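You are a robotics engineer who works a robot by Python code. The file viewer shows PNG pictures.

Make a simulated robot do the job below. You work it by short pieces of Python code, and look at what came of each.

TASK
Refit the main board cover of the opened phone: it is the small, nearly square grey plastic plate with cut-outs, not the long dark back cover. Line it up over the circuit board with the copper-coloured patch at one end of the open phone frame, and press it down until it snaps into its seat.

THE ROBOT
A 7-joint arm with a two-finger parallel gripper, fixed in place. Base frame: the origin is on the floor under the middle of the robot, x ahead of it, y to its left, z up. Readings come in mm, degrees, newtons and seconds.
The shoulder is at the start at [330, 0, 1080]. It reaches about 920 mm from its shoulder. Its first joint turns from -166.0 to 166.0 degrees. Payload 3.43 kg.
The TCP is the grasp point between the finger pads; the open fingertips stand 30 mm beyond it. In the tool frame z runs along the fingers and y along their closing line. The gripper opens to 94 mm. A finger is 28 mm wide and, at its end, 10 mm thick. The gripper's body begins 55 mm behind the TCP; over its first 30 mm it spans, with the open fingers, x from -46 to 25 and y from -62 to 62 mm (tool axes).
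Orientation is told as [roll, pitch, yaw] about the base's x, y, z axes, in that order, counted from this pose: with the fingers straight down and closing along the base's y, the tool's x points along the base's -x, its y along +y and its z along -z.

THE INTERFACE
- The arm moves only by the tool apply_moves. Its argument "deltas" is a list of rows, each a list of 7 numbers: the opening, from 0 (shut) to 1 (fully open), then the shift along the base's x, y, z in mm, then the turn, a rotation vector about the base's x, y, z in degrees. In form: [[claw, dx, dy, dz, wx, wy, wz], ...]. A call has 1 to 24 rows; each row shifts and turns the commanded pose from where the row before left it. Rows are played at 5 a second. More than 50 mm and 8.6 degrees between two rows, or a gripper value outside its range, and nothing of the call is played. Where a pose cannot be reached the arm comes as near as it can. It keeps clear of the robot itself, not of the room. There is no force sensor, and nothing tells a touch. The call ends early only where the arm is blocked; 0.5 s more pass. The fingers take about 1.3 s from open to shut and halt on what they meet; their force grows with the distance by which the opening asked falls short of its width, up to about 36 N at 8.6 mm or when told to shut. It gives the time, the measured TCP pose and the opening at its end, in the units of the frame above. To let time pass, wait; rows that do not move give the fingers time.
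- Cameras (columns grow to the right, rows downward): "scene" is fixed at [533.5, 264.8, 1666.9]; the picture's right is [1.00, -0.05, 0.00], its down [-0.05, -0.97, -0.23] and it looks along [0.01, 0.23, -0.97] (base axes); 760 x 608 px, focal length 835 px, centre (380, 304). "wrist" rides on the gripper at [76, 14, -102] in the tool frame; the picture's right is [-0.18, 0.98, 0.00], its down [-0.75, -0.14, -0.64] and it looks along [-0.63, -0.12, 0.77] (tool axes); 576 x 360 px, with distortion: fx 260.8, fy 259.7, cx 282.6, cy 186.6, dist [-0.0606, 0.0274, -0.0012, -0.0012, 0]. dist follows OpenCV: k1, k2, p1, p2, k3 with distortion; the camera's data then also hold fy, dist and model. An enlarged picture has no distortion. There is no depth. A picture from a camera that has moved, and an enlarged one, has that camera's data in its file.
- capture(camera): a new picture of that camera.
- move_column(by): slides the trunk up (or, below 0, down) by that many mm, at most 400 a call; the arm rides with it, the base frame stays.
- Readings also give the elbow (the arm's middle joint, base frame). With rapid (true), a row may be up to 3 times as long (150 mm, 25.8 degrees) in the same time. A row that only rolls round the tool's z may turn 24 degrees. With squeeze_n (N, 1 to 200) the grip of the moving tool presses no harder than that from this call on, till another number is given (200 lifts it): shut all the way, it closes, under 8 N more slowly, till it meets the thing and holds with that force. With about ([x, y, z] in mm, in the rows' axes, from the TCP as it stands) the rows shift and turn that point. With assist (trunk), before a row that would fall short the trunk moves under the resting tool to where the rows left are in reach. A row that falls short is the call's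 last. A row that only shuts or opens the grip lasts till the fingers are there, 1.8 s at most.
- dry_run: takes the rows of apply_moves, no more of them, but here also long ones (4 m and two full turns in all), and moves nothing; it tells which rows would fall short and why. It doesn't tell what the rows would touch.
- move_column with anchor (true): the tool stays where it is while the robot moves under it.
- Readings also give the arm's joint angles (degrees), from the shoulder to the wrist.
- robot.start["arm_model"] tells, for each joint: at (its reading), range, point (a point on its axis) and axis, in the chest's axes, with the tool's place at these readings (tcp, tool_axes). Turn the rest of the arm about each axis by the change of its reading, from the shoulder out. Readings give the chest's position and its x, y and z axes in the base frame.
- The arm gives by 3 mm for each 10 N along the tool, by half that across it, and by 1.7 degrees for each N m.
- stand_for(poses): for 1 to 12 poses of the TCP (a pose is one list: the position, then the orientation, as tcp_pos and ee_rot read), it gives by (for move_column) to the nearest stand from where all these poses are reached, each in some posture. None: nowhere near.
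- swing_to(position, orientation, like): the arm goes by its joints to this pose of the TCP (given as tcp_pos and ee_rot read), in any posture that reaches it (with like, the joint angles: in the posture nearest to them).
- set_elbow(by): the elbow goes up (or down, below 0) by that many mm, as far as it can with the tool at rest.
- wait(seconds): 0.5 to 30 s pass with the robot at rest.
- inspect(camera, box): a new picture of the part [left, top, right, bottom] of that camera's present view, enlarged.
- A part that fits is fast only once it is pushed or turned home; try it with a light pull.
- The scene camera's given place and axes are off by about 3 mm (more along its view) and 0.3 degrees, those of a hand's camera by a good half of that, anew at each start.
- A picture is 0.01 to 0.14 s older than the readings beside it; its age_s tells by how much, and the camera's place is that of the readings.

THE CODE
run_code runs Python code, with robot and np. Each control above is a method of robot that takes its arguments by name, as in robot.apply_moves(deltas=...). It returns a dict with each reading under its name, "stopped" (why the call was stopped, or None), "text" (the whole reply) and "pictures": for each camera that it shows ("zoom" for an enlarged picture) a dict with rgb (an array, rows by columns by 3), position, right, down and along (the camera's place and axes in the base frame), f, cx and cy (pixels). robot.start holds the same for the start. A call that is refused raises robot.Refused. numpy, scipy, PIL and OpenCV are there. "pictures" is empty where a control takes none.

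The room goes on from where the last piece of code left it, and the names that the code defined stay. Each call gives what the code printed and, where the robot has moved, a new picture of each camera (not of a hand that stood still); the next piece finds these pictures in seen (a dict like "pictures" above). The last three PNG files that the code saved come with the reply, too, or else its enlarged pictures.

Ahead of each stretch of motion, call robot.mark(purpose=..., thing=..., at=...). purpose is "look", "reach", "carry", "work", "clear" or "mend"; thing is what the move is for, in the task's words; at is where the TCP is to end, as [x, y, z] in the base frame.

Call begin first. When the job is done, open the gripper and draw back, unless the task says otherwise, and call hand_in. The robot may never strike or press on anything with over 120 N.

Request:
begin()

```text
The code runs in /workdir/runs/start0.
t: 0.0
tcp_pos: [653.3, 29.0, 1039.0]
ee_rot: [0.0, 0.0, 0.2]
gripper_width: 93.6
joint angles: [54.8, 99.2, -68.2, 119.7, -70.7, 103.8, -111.0]
elbow: [566.0, -276.7, 1151.9]
trunk travel left (down, up): [-275.0, 335.0]
chest position: [329.9, -0.3, 1080.4]
chest axes: [[1.0, 0.0004, -0.0002], [-0.0004, 1.0, 0.0], [0.0002, 0.0, 1.0]]
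at 0 s; pictures: scene, wrist
```

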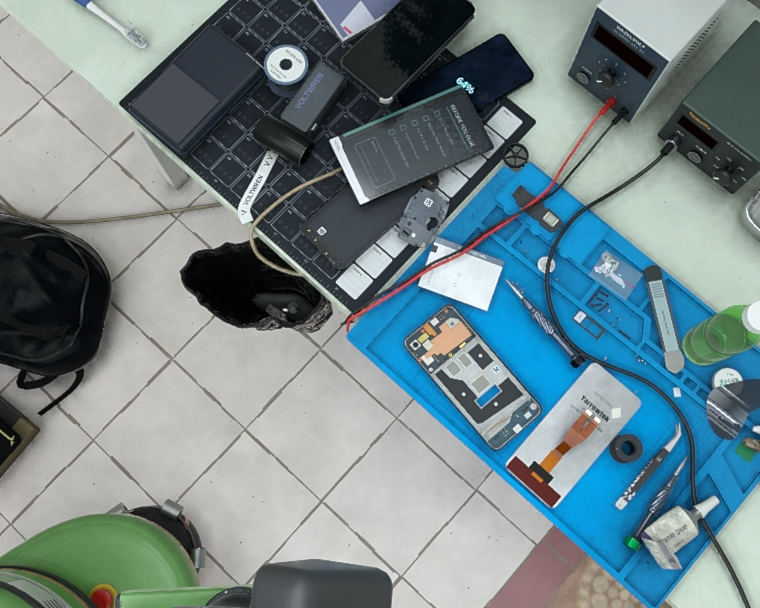

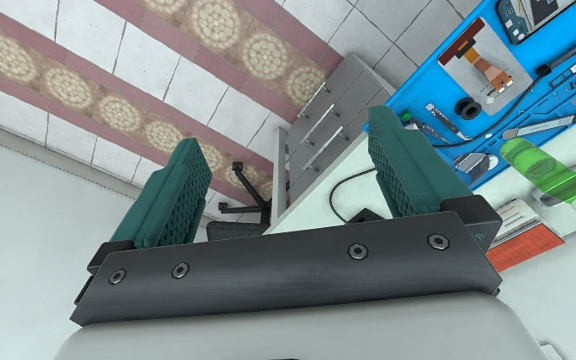

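```python
from PIL import Image
import cv2
print(robot.start.keys())
for k,v in robot.start.items():
    if k!='pictures': print(k,v)
for c,p in robot.start['pictures'].items():
    print(c,{k:v for k,v in p.items() if k!='rgb'})
def save(p,name):
    Image.fromarray(p['rgb']).save(name)
r1=robot.inspect(camera='scene',box=[360,160,490,264]); z_cover=r1['pictures']['zoom']; save(z_cover,'cover0.png')
r2=robot.inspect(camera='scene',box=[385,290,510,390]); z_phone=r2['pictures']['zoom']; save(z_phone,'phone0.png')
r3=robot.inspect(camera='scene',box=[280,130,600,470]); z_all=r3['pictures']['zoom']; save(z_all,'all0.png')
for z in (z_cover,z_phone,z_all): print(z['rgb'].shape,{k:v for k,v in z.items() if k!='rgb'})
```

```text
dict_keys(['stopped', 'text', 't', 'tcp_pos', 'ee_rot', 'gripper_width', 'joint angles', 'elbow', 'trunk travel left (down, up)', 'chest position', 'chest axes', 'pictures', 'arm_model'])
stopped None
text t: 0.0
tcp_pos: [653.3, 29.0, 1039.0]
ee_rot: [0.0, 0.0, 0.2]
gripper_width: 93.6
joint angles: [54.8, 99.2, -68.2, 119.7, -70.7, 103.8, -111.0]
elbow: [566.0, -276.7, 1151.9]
trunk travel left (down, up): [-275.0, 335.0]
chest position: [329.9, -0.3, 1080.4]
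chest axes: [[1.0, 0.0004, -0.0002], [-0.0004, 1.0, 0.0], [0.0002, 0.0, 1.0]]
t 0.0
tcp_pos [653.3, 29.0, 1039.0]
ee_rot [0.0, 0.0, 0.2]
gripper_width 93.6
joint angles [54.8, 99.2, -68.2, 119.7, -70.7, 103.8, -111.0]
elbow [566.0, -276.7, 1151.9]
trunk travel left (down, up) [-275.0, 335.0]
chest position [329.9, -0.3, 1080.4]
chest axes [[1.0, 0.0004, -0.0002], [-0.0004, 1.0, 0.0], [0.0002, 0.0, 1.0]]
arm_model {'at': [54.81, 99.19, -68.19, 119.7, -70.74, 103.82, -111.02], 'range': [[-164.0, 164.0], [-66.0, 124.0], [-147.0, 147.0], [2.0, 147.0], [-164.0, 164.0], [-115.0, 115.0], [-172.0, 172.0]], 'point': [[-0.2, 0.0, 100.3], [-0.2, 0.0, 0.3], [63.1, -89.8, 18.1], [238.0, -277.4, 73.3], [306.6, -197.4, 110.6], [324.0, 28.6, 164.1], [324.0, 28.6, 94.1]], 'axis': [[0.0002, 0.0, -1.0], [-0.8172, -0.5763, -0.0001], [0.5689, -0.8067, 0.1598], [-0.3892, -0.093, 0.9164], [0.3474, 0.9066, 0.2395], [-0.9338, 0.3579, -0.0003], [0.0005, 0.0005, -1.0]], 'slides': [False, False, False, False, False, False, False], 'tcp': [324.1, 28.7, -40.9], 'tool_axes': [[-1.0, -0.0008, -0.0005], [-0.0008, 1.0, 0.0005], [0.0005, 0.0005, -1.0]]}
scene {'position': array([ 533.5,  264.8, 1666.9]), 'right': array([ 0.9986, -0.052 ,  0.    ]), 'down': array([-0.0506, -0.9715, -0.2316]), 'along': array([ 0.0121,  0.2313, -0.9728]), 'f': 835.2, 'cx': 380.0, 'cy': 304.0, 'age_s': 0.031}
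wrist {'position': array([ 578.2,   42.9, 1139.8]), 'right': array([1.837e-01, 9.830e-01, 2.000e-04]), 'down': array([ 0.7546, -0.1411,  0.6409]), 'along': array([ 0.63  , -0.1176, -0.7677]), 'f': 260.8, 'cx': 282.6, 'cy': 186.6, 'fy': 259.7, 'dist': array([-0.0606,  0.0274, -0.0012, -0.0012,  0.    ]), 'model': 'radial', 'age_s': 0.055}
(608, 760, 3) {'position': array([ 533.5,  264.8, 1666.9]), 'right': array([ 0.9986, -0.052 ,  0.    ]), 'down': array([-0.0506, -0.9715, -0.2316]), 'along': array([ 0.0121,  0.2313, -0.9728]), 'f': 4882.9, 'cx': 116.9, 'cy': 841.8, 'age_s': 0.031}
(608, 760, 3) {'position': array([ 533.5,  264.8, 1666.9]), 'right': array([ 0.9986, -0.052 ,  0.    ]), 'down': array([-0.0506, -0.9715, -0.2316]), 'along': array([ 0.0121,  0.2313, -0.9728]), 'f': 5078.2, 'cx': -30.4, 'cy': 85.1, 'age_s': 0.031}
(608, 760, 3) {'position': array([ 533.5,  264.8, 1666.9]), 'right': array([ 0.9986, -0.052 ,  0.    ]), 'down': array([-0.0506, -0.9715, -0.2316]), 'along': array([ 0.0121,  0.2313, -0.9728]), 'f': 1493.6, 'cx': 272.7, 'cy': 311.2, 'age_s': 0.031}
at 0 s; pictures: cover0.png, phone0.png, all0.png
```

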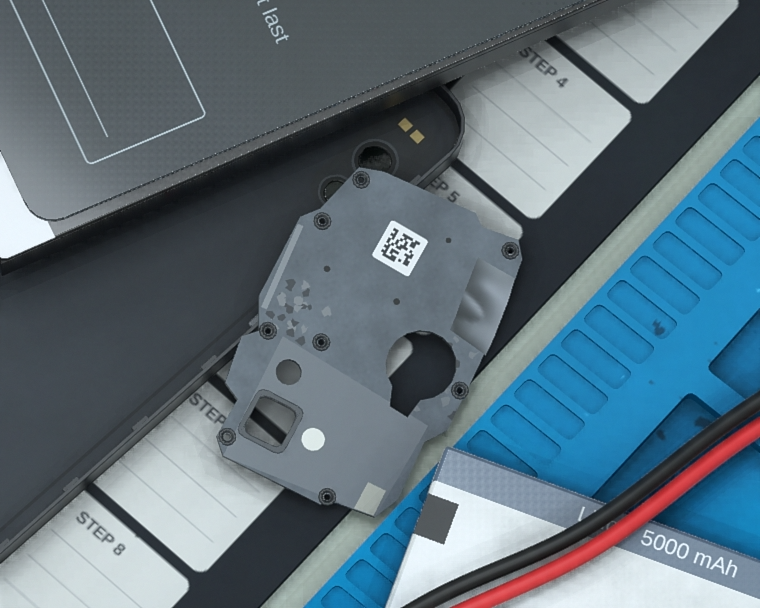

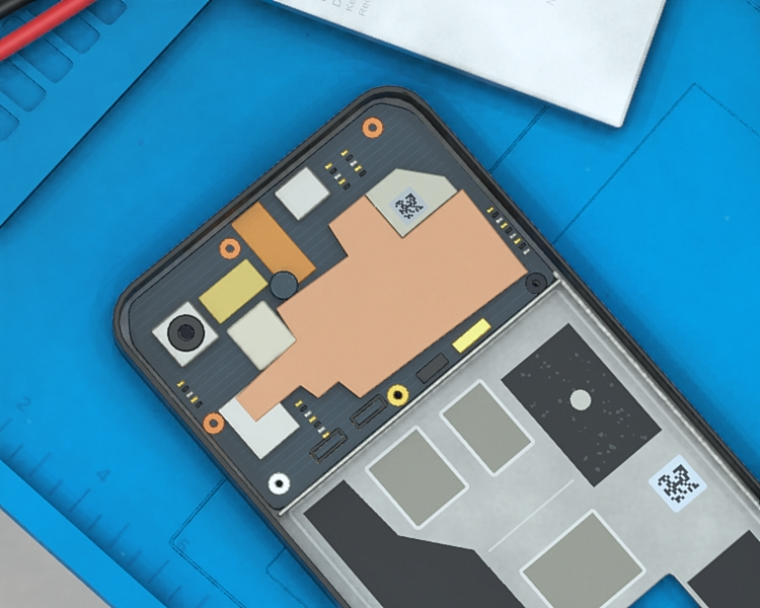

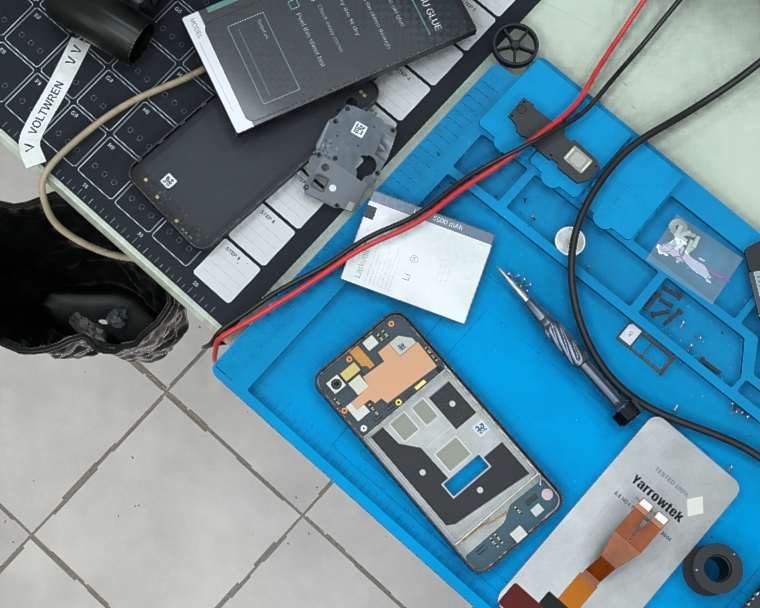

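```python
w1=robot.inspect(camera='wrist',box=[416,0,576,130])['pictures']['zoom']; save(w1,'w1.png')
s1=robot.inspect(camera='scene',box=[470,350,690,526])['pictures']['zoom']; save(s1,'s1.png')
for z in (w1,s1): print(z['rgb'].shape,{k:v for k,v in z.items() if k!='rgb'})
```

```text
(358, 576, 3) {'position': array([ 578.2,   42.9, 1139.8]), 'right': array([1.837e-01, 9.830e-01, 2.000e-04]), 'down': array([ 0.7546, -0.1411,  0.6409]), 'along': array([ 0.63  , -0.1176, -0.7677]), 'f': 689.2, 'cx': -249.6, 'cy': 511.0, 'age_s': 0.055}
(608, 760, 3) {'position': array([ 533.5,  264.8, 1666.9]), 'right': array([ 0.9986, -0.052 ,  0.    ]), 'down': array([-0.0506, -0.9715, -0.2316]), 'along': array([ 0.0121,  0.2313, -0.9728]), 'f': 2885.4, 'cx': -310.9, 'cy': -158.9, 'age_s': 0.031}
at 0 s; pictures: w1.png, s1.png
```

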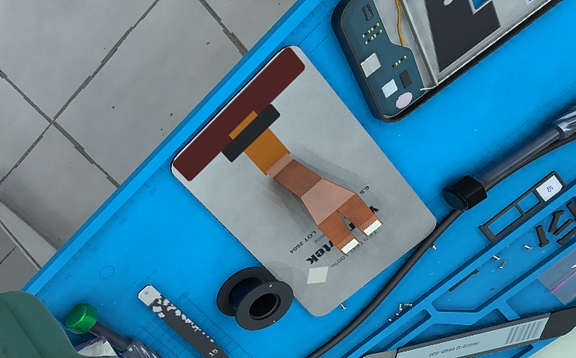

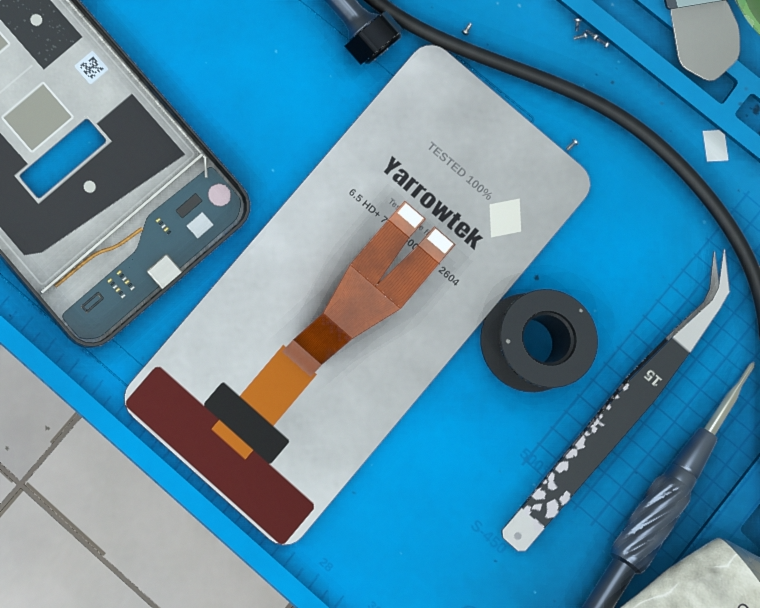

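```python
def ray(p,uv):
    u,v=uv
    if 'dist' in p and p.get('dist') is not None:
        K=np.array([[p['f'],0,p['cx']],[0,p['fy'],p['cy']],[0,0,1]])
        xy=cv2.undistortPoints(np.array([[[u,v]]],float),K,np.array(p['dist']))[0,0]
    else:
        xy=[(u-p['cx'])/p['f'],(v-p['cy'])/p['f']]
    d=np.array(p['along'])+xy[0]*np.array(p['right'])+xy[1]*np.array(p['down'])
    return np.array(p['position'],float),d/np.linalg.norm(d)
def tri(*obs):
    A=np.zeros((3,3));b=np.zeros(3);rs=[ray(p,uv) for p,uv in obs]
    for o,d in rs:
        M=np.eye(3)-np.outer(d,d);A+=M;b+=M@o
    X=np.linalg.solve(A,b)
    return X,[round(float(np.linalg.norm(np.cross(X-o,d))),2) for o,d in rs]
def onz(p,uv,z):
    o,d=ray(p,uv);return o+d*(z-o[2])/d[2]
def proj(p,X):
    d=np.array(X,float)-p['position'];x=d@p['right'];y=d@p['down'];z=d@p['along']
    if 'dist' in p:
        K=np.array([[p['f'],0,p['cx']],[0,p['fy'],p['cy']],[0,0,1]])
        return cv2.projectPoints(np.array([[x,y,z]],float),np.zeros(3),np.zeros(3),K,np.array(p['dist']))[0][0,0]
    return np.array([p['cx']+p['f']*x/z,p['cy']+p['f']*y/z])
np.set_printoptions(precision=2,suppress=True)
for n,a,b in [('pink',(404,100.5),(219,195)),('wsq',(371,64),(164,272)),('sticker',(317,275),(505.5,218)),('sq2',(389,88),(200,225)),('tw',(147,293),(517.5,536))]:
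    print(n,tri((w1,a),(s1,b)))
```

```text
pink (array([706.98, 360.99, 732.86]), [3.1, 3.1])
wsq (array([686.45, 337.1 , 734.48]), [3.37, 3.37])
sticker (array([799.33, 349.77, 729.11]), [3.54, 3.54])
sq2 (array([699.9 , 351.74, 732.16]), [3.27, 3.27])
tw (array([791.41, 250.08, 730.07]), [3.29, 3.29])
at 0 s; pictures: none, as the robot has not moved
```

```python
def ortho(p,origin,ex,ey,half=(45,35),s=10):
    # image right = ex, image up = ey
    W,H=int(2*half[0]*s),int(2*half[1]*s)
    u,v=np.meshgrid(np.arange(W),np.arange(H))
    a=(u-W/2)/s;b=(H/2-v)/s
    X=np.array(origin)+a[...,None]*np.array(ex)+b[...,None]*np.array(ey)
    d=X-p['position'];x=d@p['right'];y=d@p['down'];z=d@p['along']
    x=x/z;y=y/z
    if 'dist' in p:
        k1,k2,p1,p2,k3=p['dist'];r2=x*x+y*y;g=1+k1*r2+k2*r2*r2
        x,y=x*g+2*p1*x*y+p2*(r2+2*x*x),y*g+p1*(r2+2*y*y)+2*p2*x*y
        mx=p['cx']+p['f']*x;my=p['cy']+p['fy']*y
    else:
        mx=p['cx']+p['f']*x;my=p['cy']+p['f']*y
    return cv2.remap(p['rgb'],mx.astype(np.float32),my.astype(np.float32),cv2.INTER_CUBIC)
def grid(im,s=10,step=10):
    im=im.copy();H,W=im.shape[:2]
    for a in range(-200,201,step):
        u=int(W/2+a*s);v=int(H/2-a*s)
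        if 0<=u<W: cv2.line(im,(u,0),(u,8),(255,255,0),1);cv2.putText(im,str(a),(u-10,22),0,0.4,(255,255,0))
        if 0<=v<H: cv2.line(im,(0,v),(8,v),(255,255,0),1);cv2.putText(im,str(a),(10,v+4),0,0.4,(255,255,0))
    return im
a=onz(z_phone,(281,514),734);b=onz(z_phone,(558,277),734)
print(a,b,np.linalg.norm(b-a))
exP=(b-a)/np.linalg.norm(b-a);eyP=np.cross([0,0,1],exP)
print('phone ex angle',np.degrees(np.arctan2(exP[1],exP[0])))
oP=(a+b)/2+eyP*23;print(oP)
Image.fromarray(grid(ortho(z_phone,oP,exP,eyP))).save('oP.png')
oC=onz(z_cover,(368,340),735);print(oC)
a=onz(z_cover,(327,497),735);b=onz(z_cover,(227,437),735);c=onz(z_cover,(361,180),735);d=onz(z_cover,(510,250),735)
e1=(b-a)/np.linalg.norm(b-a);e2=(c-d)/np.linalg.norm(c-d)
print(np.degrees(np.arctan2(e1[1],e1[0])),np.degrees(np.arctan2(e2[1],e2[0])))
eyC=(e1+e2);eyC/=np.linalg.norm(eyC);exC=np.cross(eyC,[0,0,1])
Image.fromarray(grid(ortho(z_cover,oC,exC,eyC))).save('oC.png')
```

```text
[598.42 402.11 734.  ] [653.15 444.02 734.  ] 68.9327419729446
phone ex angle 37.44263953649482
[611.81 441.32 734.  ]
[600.92 587.35 735.  ]
144.75462896002634 150.36403803949494
at 0 s; pictures: oP.png, oC.png
```

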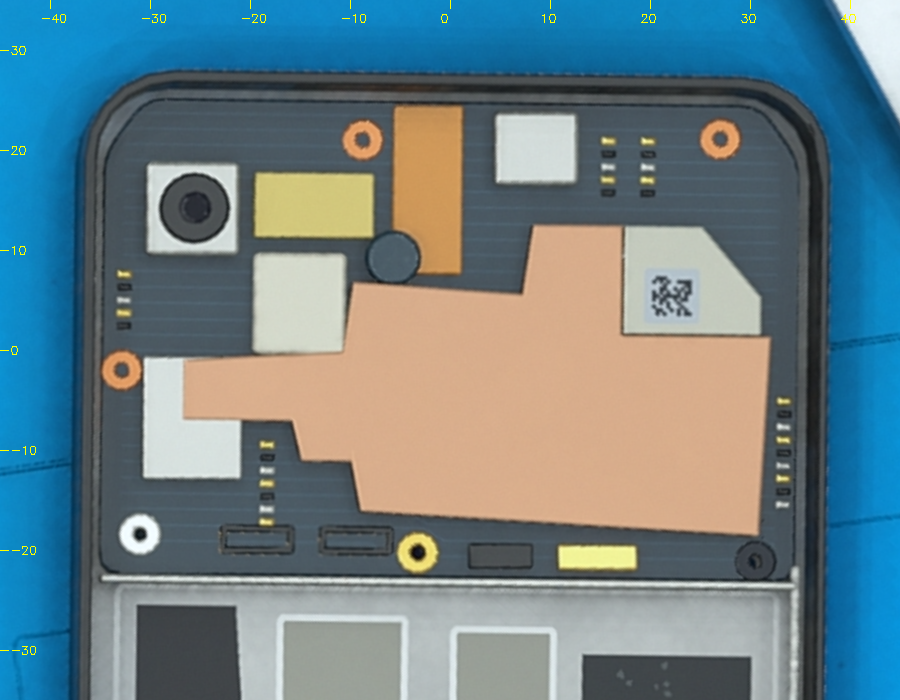

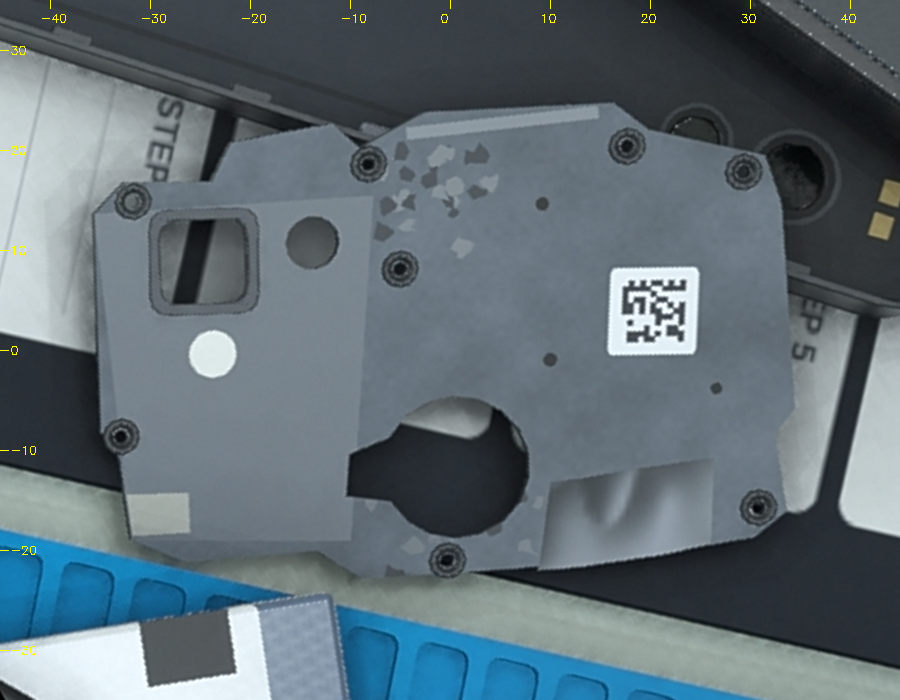

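```python
from scipy.spatial.transform import Rotation as Rot
R0=np.diag([-1.,1,-1])
def Rof(e): return Rot.from_euler('xyz',e,degrees=True)
state={'pos':np.array(robot.start['tcp_pos'],float),'rot':Rof(robot.start['ee_rot']),'claw':1.0}
def plan(pos,rot=None,claw=None,step=35,astep=6,n=None,st=None,ease=True):
    st=st or state
    p0,r0,c0=st['pos'],st['rot'],st['claw']
    pos=np.array(pos,float); rot=r0 if rot is None else rot; claw=c0 if claw is None else claw
    dv=(rot*r0.inv()).as_rotvec(degrees=True);dp=pos-p0
    if n is None: n=int(max(1,np.ceil(max(np.linalg.norm(dp)/step,np.linalg.norm(dv)/astep))))
    t=np.linspace(0,1,n+1)
    s=(0.5*t+0.5*(3*t*t-2*t**3)) if ease else t
    rows=[[float(c0+(claw-c0)*s[i+1])]+list(map(float,dp*(s[i+1]-s[i])))+list(map(float,dv*(s[i+1]-s[i]))) for i in range(n)]
    return rows,{'pos':pos,'rot':rot,'claw':claw}
def show(r):
    print({k:r[k] for k in ('t','tcp_pos','ee_rot','gripper_width','stopped','joint angles','elbow') if k in r})
def run(rows,new,**kw):
    global last
    r=robot.apply_moves(deltas=rows,**kw);state.update(new);show(r);last=r;return r
rows,s_1=plan([622,432,835],Rof([0,0,-28]))
rows2,s_2=plan([600,587,815],Rof([0,0,-28]),st=s_1,n=1)
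rows3,s_3=plan([600,587,760],Rof([0,0,-28]),st=s_2,n=1)
rows4,s_4=plan([612,441,765],Rof([0,0,-53]),st=s_3,n=1)
print(len(rows))
print(robot.dry_run(deltas=rows+rows2+rows3+rows4)['text'])
```

```text
13
every row is in reach
at 0 s; pictures: scene, wrist
```

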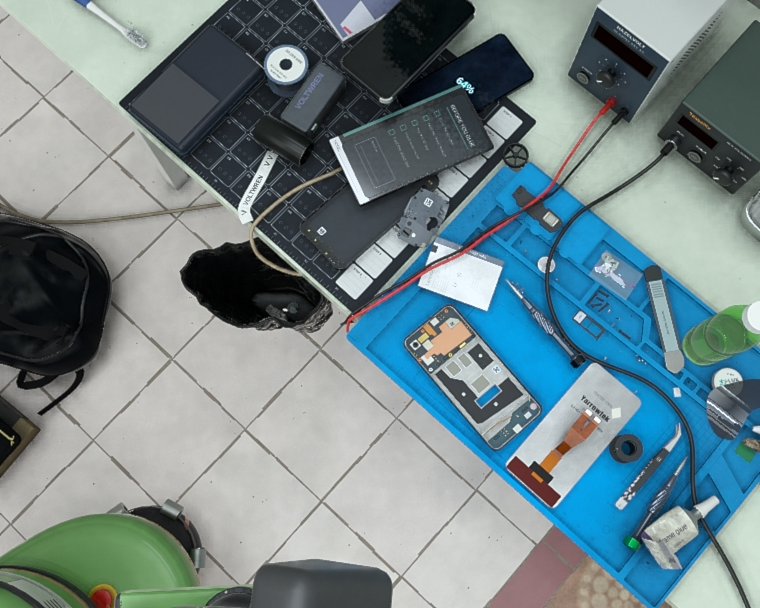

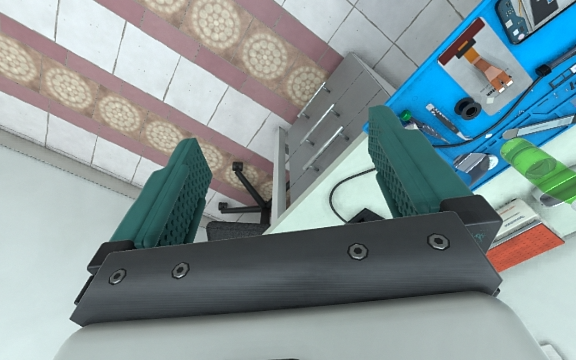

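```python
scene0=robot.capture(camera='scene')['pictures']['scene']
z_phone_b=robot.inspect(camera='scene',box=[430,360,555,460])['pictures']['zoom']
z_left=robot.inspect(camera='scene',box=[295,175,420,275])['pictures']['zoom']
robot.mark(purpose='reach',thing='main board cover',at=[600,587,762])
rows,s_1=plan([622,440,830],Rof([0,0,-28]))
r=run(rows,s_1)
A=robot.capture(camera='wrist')['pictures']['wrist']
print({k:v for k,v in A.items() if k!='rgb'})
print(proj(A,[612,441,734]),proj(A,[600,587,735]))
```

```text
{'t': 3.3, 'tcp_pos': [623.9, 439.2, 829.7], 'ee_rot': [-0.2, 0.0, -27.9], 'gripper_width': 93.6, 'stopped': None, 'joint angles': [-13.1, 92.2, -100.2, 83.1, -86.5, 80.3, -56.4], 'elbow': [685.1, 121.7, 1088.9]}
{'position': array([563.9, 488.3, 931.5]), 'right': array([ 0.62,  0.78, -0.  ]), 'down': array([ 0.6 , -0.48,  0.64]), 'along': array([ 0.5 , -0.4 , -0.77]), 'f': 260.8, 'cx': 282.6, 'cy': 186.6, 'fy': 259.7, 'dist': array([-0.06,  0.03, -0.  , -0.  ,  0.  ]), 'model': 'radial', 'age_s': 0.025}
[273.45  86.37] [ 481.76 -115.14]
at 3 s; pictures: scene, wrist, 010_zoom.png, 011_zoom.png
```

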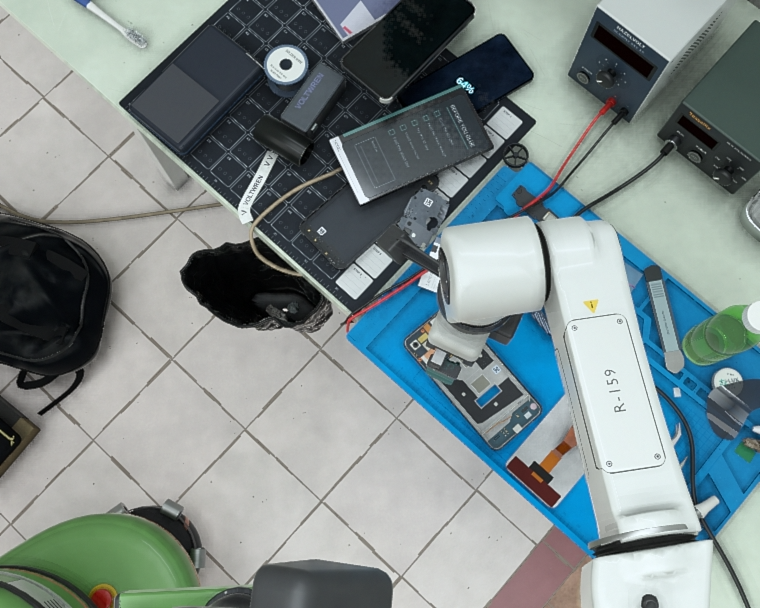

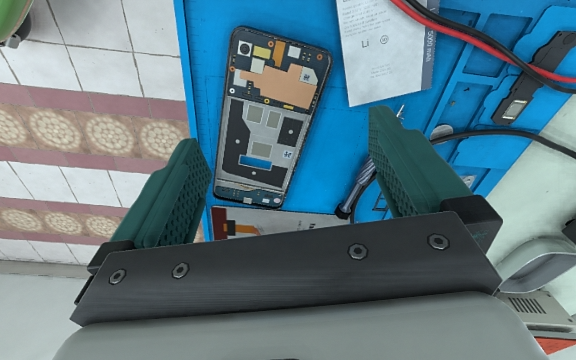

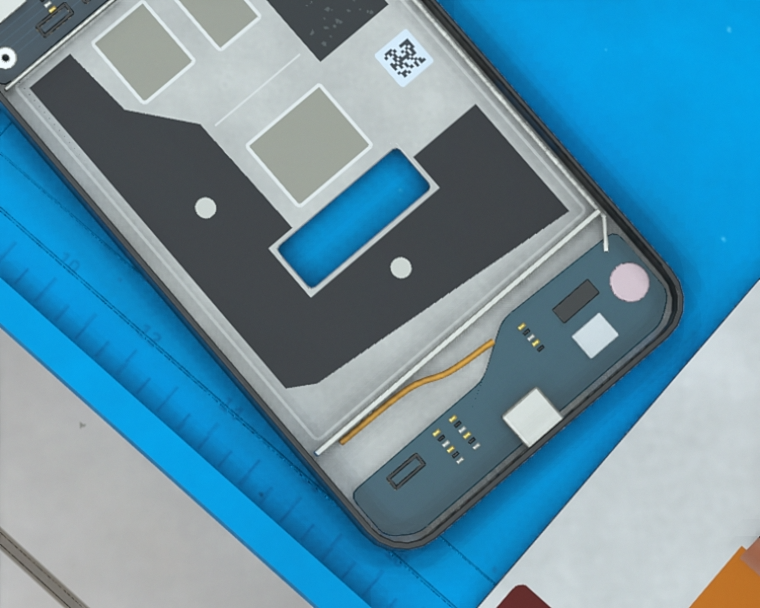

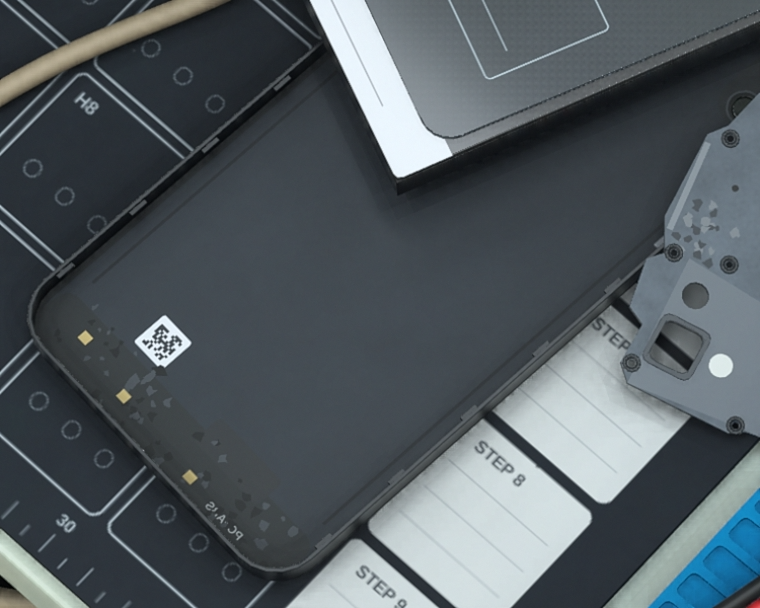

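```python
def Z(cam,box,name=None):
    z=robot.inspect(camera=cam,box=box)['pictures']['zoom']
    if name: save(z,name)
    return z
A1=Z('wrist',[205,20,355,114],'A1.png')
A2=Z('wrist',[220,20,300,70])
A3=Z('wrist',[265,30,345,80])
A4=Z('wrist',[215,65,295,115])
A5=Z('wrist',[255,70,335,120])
A6=Z('wrist',[190,110,340,215])
Af1=Z('wrist',[140,120,236,180],'Af1.png')
Af2=Z('wrist',[345,95,441,155],'Af2.png')
A_read=last
for z in (A1,A2,A3,A4,A5): print(z['rgb'].shape,z['f'],z['cx'],z['cy'])
```

```text
(358, 576, 3) 954.2 296.8 625.9
(358, 576, 3) 1780.6 444.6 1165.7
(358, 576, 3) 1780.6 130.6 1095.3
(358, 576, 3) 1813.5 482.2 860.3
(358, 576, 3) 1816.6 199.7 825.5
at 3 s; pictures: A1.png, Af1.png, Af2.png
```

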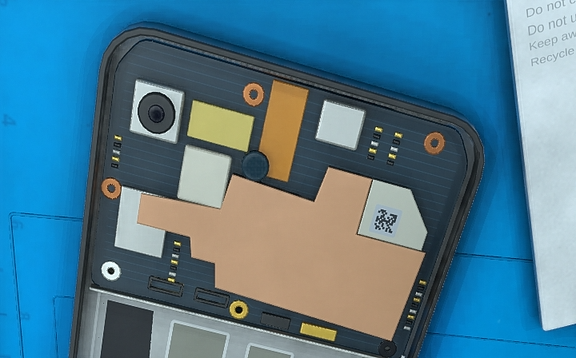

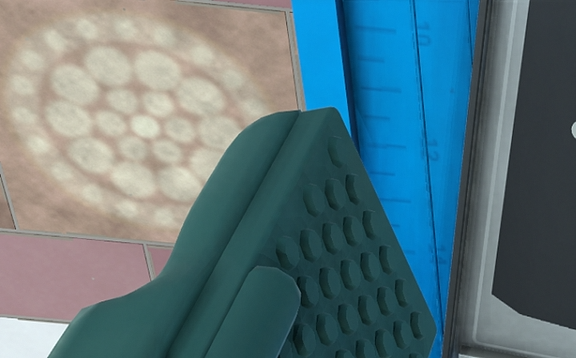

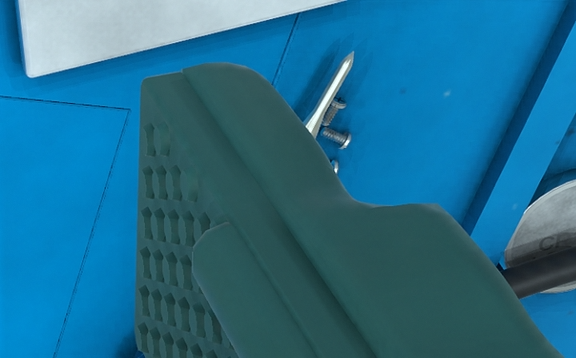

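```python
def toolframe(r):
    return np.array(r['tcp_pos'],float),Rof(r['ee_rot']).as_matrix()@R0
def ray_tool(p,uv,r):
    t,R=toolframe(r);o,d=ray(p,uv);return R.T@(o-t),R.T@d
def on_tool_y(p,uv,r,y):
    o,d=ray_tool(p,uv,r);return o+d*(y-o[1])/d[1]
print(ray_tool(A,(282.6,186.6),A_read))
for uv in [(333,108),(436,335),(334,150)]: print(on_tool_y(Af1,uv,A_read,-46.8))
for uv in [(141,80),(135,335),(155,137)]: print(on_tool_y(Af2,uv,A_read,46.8))
for n,a,b in [('o1',(253,94),(229,248)),('o2',(434.5,142.5),(372,128)),('o3',(110.5,187.5),(213,423)),('white',(111,270),(279,484)),('yel',(238,309.5),(397,395)),('cam',(156,113.5),(185,333)),('qr',(386,220),(408,205)),('dark',(387,348),(536,283)),('divL',(90,288),(281,514))]:
    print(n,tri((A1,a),(z_phone,b)))
save(A2,'A2.png');save(A3,'A3.png');save(A5,'A5.png')
```

```text
(array([  76.  ,   14.96, -101.85]), array([-0.63, -0.12,  0.77]))
[ 13.39 -46.8   28.4 ]
[-14.64 -46.8   28.4 ]
[ 10.83 -46.8   24.83]
[18.65 46.8  18.01]
[-6.15 46.8  17.43]
[15.77 46.8  13.26]
o1 (array([591.75, 455.83, 717.42]), [1.33, 1.33])
o2 (array([622.14, 479.1 , 711.97]), [0.37, 0.37])
o3 (array([586.26, 421.83, 720.78]), [1.43, 1.43])
white (array([598.18, 409.58, 720.49]), [1.19, 1.19])
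yel (array([622.11, 425.45, 719.4 ]), [0.77, 0.77])
cam (array([582.  , 439.14, 721.91]), [1.42, 1.42])
qr (array([627.46, 462.63, 716.44]), [0.45, 0.45])
dark (array([650.87, 446.16, 717.38]), [0.17, 0.17])
divL (array([597.97, 403.66, 721.99]), [1.3, 1.3])
at 3 s; pictures: A2.png, A3.png, A5.png
```

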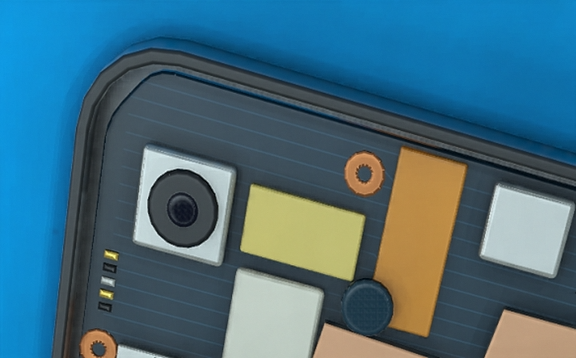

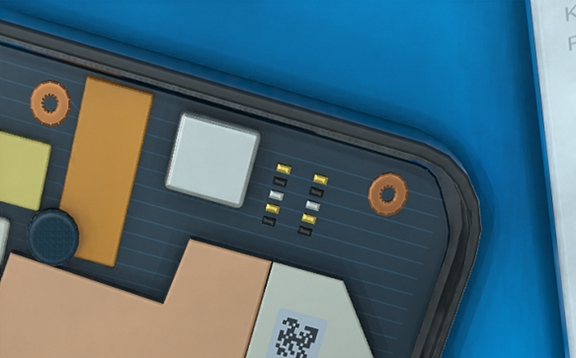

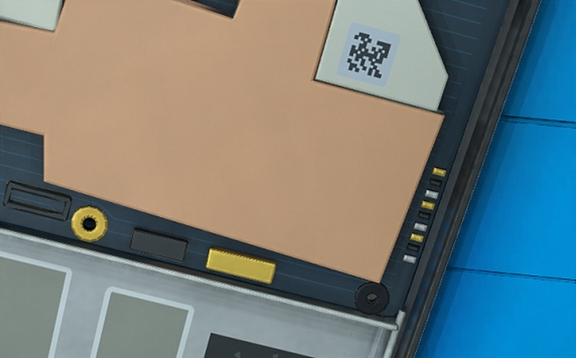

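```python
rows,s_1=plan([599,589,812],Rof([0,0,-28]),step=30)
r=run(rows,s_1);B_read=r
B=robot.capture(camera='wrist')['pictures']['wrist']
print(ray_tool(B,(282.6,186.6),B_read))
print(proj(B,[601,588,730]))
```

```text
{'t': 5.0, 'tcp_pos': [599.3, 588.6, 812.5], 'ee_rot': [-0.2, 0.1, -27.9], 'gripper_width': 93.6, 'stopped': None, 'joint angles': [-39.1, 87.9, -99.6, 45.2, -84.6, 81.8, -68.0], 'elbow': [594.2, 262.4, 1060.1]}
(array([  76.45,   15.04, -102.32]), array([-0.63, -0.12,  0.77]))
[282.45 109.21]
at 5 s; pictures: scene, wrist
```

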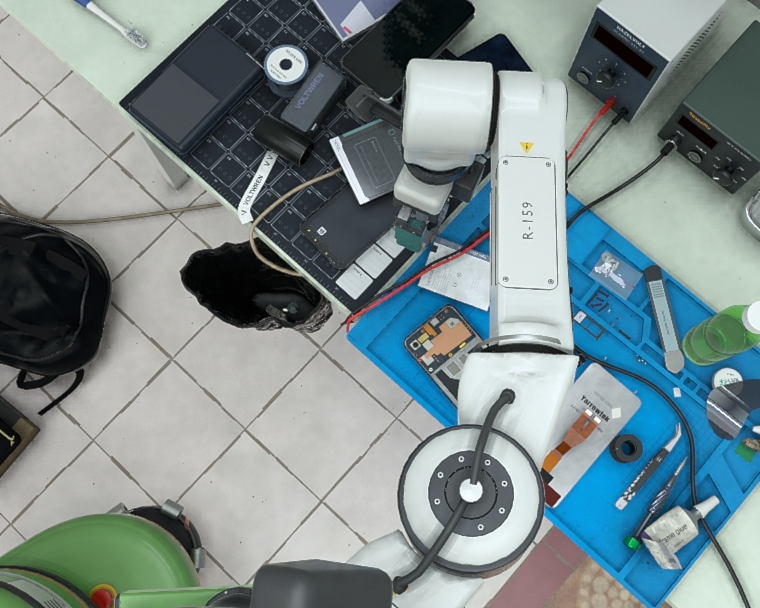

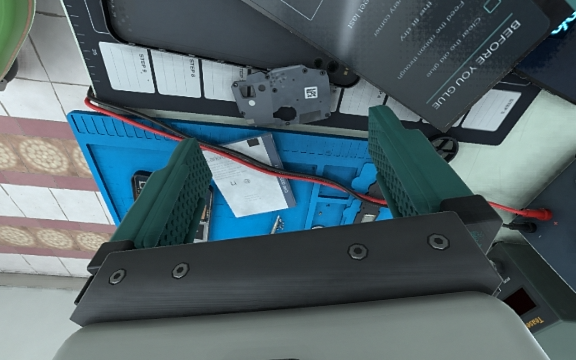

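```python
B1=Z('wrist',[220,55,348,135],'B1.png')
B2=Z('wrist',[220,65,300,125],'B2.png')
B3=Z('wrist',[275,58,365,128],'B3.png')
B4=Z('wrist',[195,125,325,220])
B5=Z('wrist',[140,30,400,190])
```

```text
at 5 s; pictures: B1.png, B2.png, B3.png
```

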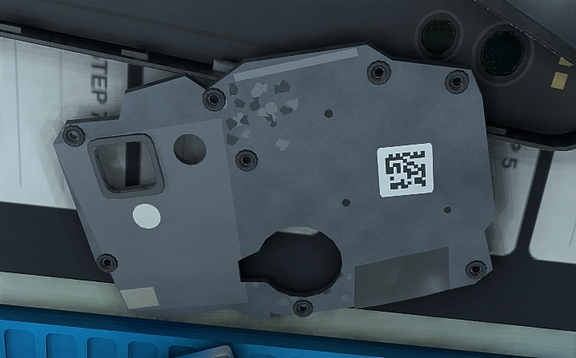

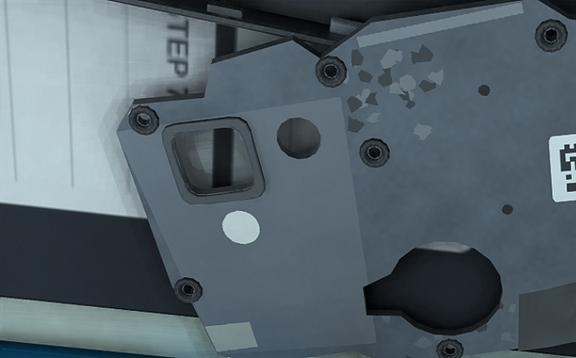

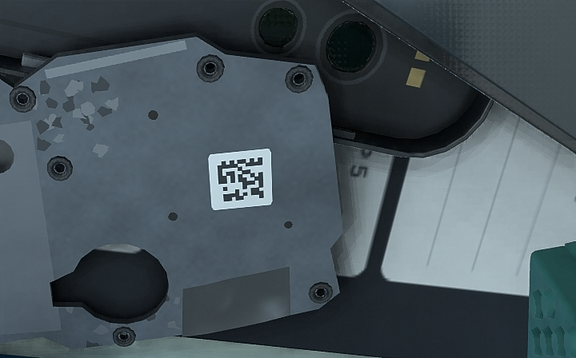

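```python
def gray(im): return cv2.cvtColor(im,cv2.COLOR_RGB2GRAY).astype(np.float32)
def inside(p,X,m=12):
    u,v=proj(p,X);H,W=p['rgb'].shape[:2];return m<u<W-m and m<v<H-m
def match(pa,uva,pb,z,half=2.5,search=5,s=10,guess=None,chan=None):
    Xa=onz(pa,uva,z); Xb=Xa if guess is None else onz(pb,guess,z)
    Ta=ortho(pa,Xa,[1,0,0],[0,1,0],(half,half),s);Tb=ortho(pb,Xb,[1,0,0],[0,1,0],(half+search,half+search),s)
    Ta=cv2.GaussianBlur(gray(Ta),(0,0),1.2);Tb=cv2.GaussianBlur(gray(Tb),(0,0),1.2)
    c=cv2.matchTemplate(Tb,Ta,cv2.TM_CCOEFF_NORMED)
    _,mx,_,(i,j)=cv2.minMaxLoc(c)
    di=dj=0
    if 0<i<c.shape[1]-1 and 0<j<c.shape[0]-1:
        di=0.5*(c[j,i-1]-c[j,i+1])/(c[j,i-1]-2*c[j,i]+c[j,i+1]);dj=0.5*(c[j-1,i]-c[j+1,i])/(c[j-1,i]-2*c[j,i]+c[j+1,i])
    else: mx=0
    X=Xb+np.array([(i+di)/s-search,-((j+dj)/s-search),0])
    return proj(pb,X),mx
cov={'s1':((361,180),(456,81)),'s2':((322,221),(378,72)),'s3':((510,250),(476,269)),'s4':((267,330),(213,99)),'s5':((321,342),(246,160)),'s6':((459,390),(303,308)),'s7':((227,437),(74,135)),'s8':((327,497),(107,262)),
 'white':((313,439),(146.5,216)),'qr':((400,248),(406,170)),'d1':((327,269),(329,113.5)),'d2':((396,301),(346,202.5)),'d3':((448,240),(447.5,210)),'tab':((370,498),(141,298)),'flake':((327,311),(282,145))}
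mat={'step5':((452,195),(511,163)),'m1':((538,217),(530,258)),'gold':((417,137),(560,80)),'hole':((374,160),(502,54))}
cobs={}
for n,(a,b) in {**cov,**mat}.items():
    X,_=tri((z_cover,a),(B1,b))
    uv,sc=match(z_cover,a,B1,X[2],half=2.2 if n not in('white','qr','tab','hole') else 4,search=1,guess=b)
    X2,res=tri((z_cover,a),(B1,uv));cobs[n]=(a,uv)
    print(n,X,X2,res,round(sc,2),uv)
```

```text
s1 [601.35 625.85 721.54] [601.37 625.71 722.  ] [1.45, 1.45] 0.9 [455.97  82.72]
s2 [592.36 616.89 722.79] [592.4  616.85 722.93] [1.77, 1.77] 0.92 [378.27  72.75]
s3 [631.76 610.44 718.3 ] [631.77 610.45 718.29] [0.94, 0.94] 0.89 [476.09 269.01]
s4 [579.18 593.64 724.24] [579.24 593.73 724.02] [2.15, 2.15] 0.89 [213.89  98.65]
s5 [590.35 591.13 722.18] [590.39 591.12 722.24] [1.96, 1.96] 0.92 [246.32 160.51]
s6 [618.76 580.82 718.  ] [618.72 580.79 718.01] [1.45, 1.45] 0.8 [302.61 307.84]
s7 [569.54 571.65 723.68] [569.56 571.54 724.03] [2.34, 2.34] 0.68 [ 73.47 136.37]
s8 [589.55 558.96 719.75] [589.58 558.88 720.05] [2.04, 2.04] 0.88 [106.88 263.29]
white [587.38 570.93 721.19] [587.4  570.92 721.25] [2.08, 2.08] 0.97 [146.63 216.36]
qr [608.54 611.12 720.45] [608.51 611.   720.76] [1.43, 1.43] 0.87 [405.51 170.96]
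d1 [592.77 606.71 722.23] [592.72 606.59 722.55] [1.83, 1.83] 0.99 [328.11 114.28]
d2 [606.83 599.7  720.48] [606.82 599.71 720.44] [1.57, 1.57] 0.98 [345.91 202.29]
d3 [618.84 612.68 719.73] [618.82 612.67 719.7 ] [1.18, 1.18] 0.98 [447.22 209.78]
tab [598.57 558.58 718.75] [598.55 558.59 718.69] [1.88, 1.88] 0.84 [140.83 297.59]
flake [592.03 597.55 722.55] [592.1  597.66 722.29] [1.89, 1.89] 0.99 [283.12 144.62]
step5 [621.22 625.16 712.81] [621.17 625.32 712.16] [1.03, 1.03] 0.94 [510.34 160.61]
m1 [638.48 618.94 713.58] [638.79 619.31 713.24] [0.74, 0.74] 1.0 [534.   257.91]
gold [614.97 638.98 711.05] [614.85 638.71 711.59] [1.0, 1.0] 0.98 [558.37  81.25]
hole [605.16 633.6  712.55] [604.75 632.79 714.16] [1.67, 1.67] 0 [496.19  56.97]
at 5 s; pictures: none, as the robot has not moved
```

```python
B6=Z('wrist',[70,20,198,100],'B6.png')
B7=Z('wrist',[160,20,270,110])
B8=Z('wrist',[325,60,453,140])
B9=Z('wrist',[420,70,548,150],'B9.png')
B10=Z('wrist',[60,85,188,165])
B11=Z('wrist',[290,140,400,230])
S2=Z('scene',[300,235,425,335],'S2.png')
S3=Z('scene',[400,235,525,335])
```

```text
at 5 s; pictures: B6.png, B9.png, S2.png
```

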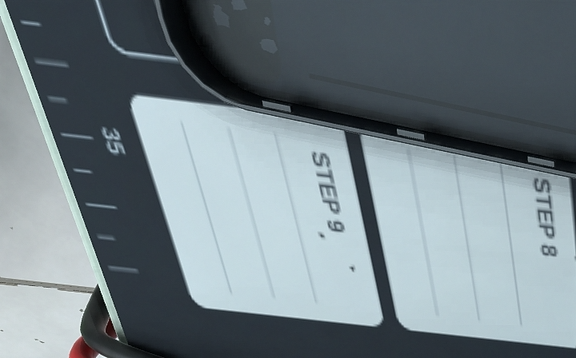

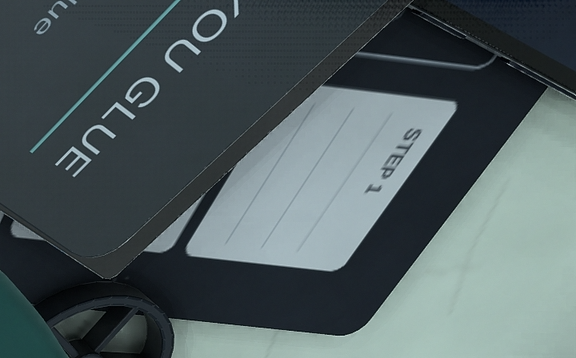

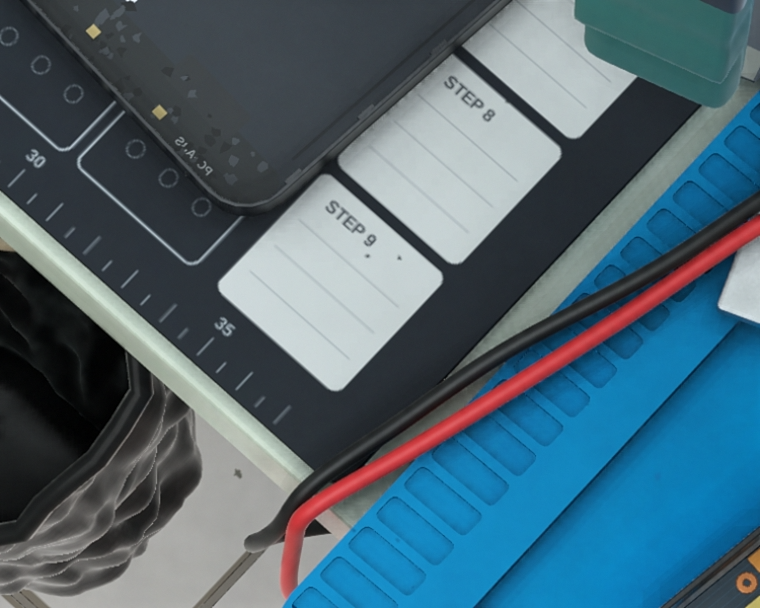

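```python
from scipy.optimize import least_squares
OBS={}  # name -> list of (view, picture, uv)
def add(n,view,p,uv): OBS.setdefault(n,[]).append((view,p,np.array(uv,float)))
def addm(n,va,pa,a,vb,pb,b,z,half=3,search=1.5,thr=0.7):
    if b is None: 
        uv,sc=match(pa,a,pb,z,half,search)
    else: uv,sc=match(pa,a,pb,z,half,search,guess=b)
    print(n,vb,round(sc,2),uv,b)
    if sc>thr:
        if not any(o[0]==va for o in OBS.get(n,[])): add(n,va,pa,a)
        add(n,vb,pb,uv)
for n,(a,b) in cobs.items():
    if n=='hole':continue
    nn=('c_' if n in cov else 'm_' if n in('step5','m1') else 'x_')+n
    add(nn,'S',z_cover,a);add(nn,'B',B1,b)
addm('m_9','S',S2,(369,241),'B',B6,(338,226),715,4)
addm('m_S9','S',S2,(335,210),'B',B6,(321,163),715,4)
addm('m_8','S',S2,(488,114),'B',B6,(549,251),715,4)
addm('m_35','S',S2,(224,327),'B',B6,(112,142),715,4)
addm('m_c9','S',S2,(336,388),'B',B6,(197,305),715,4)
addm('m_c9b','S',S2,(440,278),'B',B6,(380,322),715,4)
addm('m_c9c','S',S2,(221,286),'B',B6,(134,99),715,4)
addm('m_step1','S',scene0,(505,113),'B',B9,(402,150),715,8,3,0.6)
addm('m_c1','S',z_all,(486,3),'B',B9,(195,250),715,3,3,1.1)
for n,a,b in [('o1',(253,94),(229,248)),('o2',(434.5,142.5),(372,128)),('o3',(110.5,187.5),(213,423)),('white',(111,270),(279,484)),('yel',(238,309.5),(397,395)),('cam',(156,113.5),(185,333)),('qr',(386,220),(408,205)),('dark',(387,346),(536,283)),('sm1',(385,145),(345,170)),('sm2',(117,152),(189,393))]:
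    addm('p_'+n,'S',z_phone,b,'A',A1,a,720,2.5 if n!='dark' else 1.6,1)
save(A6,'A6.png');save(B4,'B4.png');save(S3,'S3.png')
```

```text
m_9 B 0.97 [334.5  225.83] (338, 226)
m_S9 B 0.96 [321.98 165.89] (321, 163)
m_8 B 0.97 [549.42 249.03] (549, 251)
m_35 B 0.98 [112.93 141.12] (112, 142)
m_c9 B 1.0 [198.41 301.66] (197, 305)
m_c9b B 1.0 [378.04 321.5 ] (380, 322)
m_c9c B 1.0 [136.38 102.08] (134, 99)
m_step1 B 0.94 [395.47 147.44] (402, 150)
m_c1 B 0 [207.8  230.69] (195, 250)
p_o1 A 0.97 [253.07  93.39] (253, 94)
p_o2 A 0.95 [433.41 142.89] (434.5, 142.5)
p_o3 A 0.93 [110.53 188.11] (110.5, 187.5)
p_white A 0.99 [110.37 271.18] (111, 270)
p_yel A 0.92 [237.99 309.35] (238, 309.5)
p_cam A 0.84 [155.41 113.69] (156, 113.5)
p_qr A 0.95 [385.63 220.28] (386, 220)
p_dark A 0.22 [385.08 343.07] (387, 346)
p_sm1 A 0.95 [383.42 146.52] (385, 145)
p_sm2 A 0.94 [116.58 150.9 ] (117, 152)
at 5 s; pictures: A6.png, B4.png, S3.png
```

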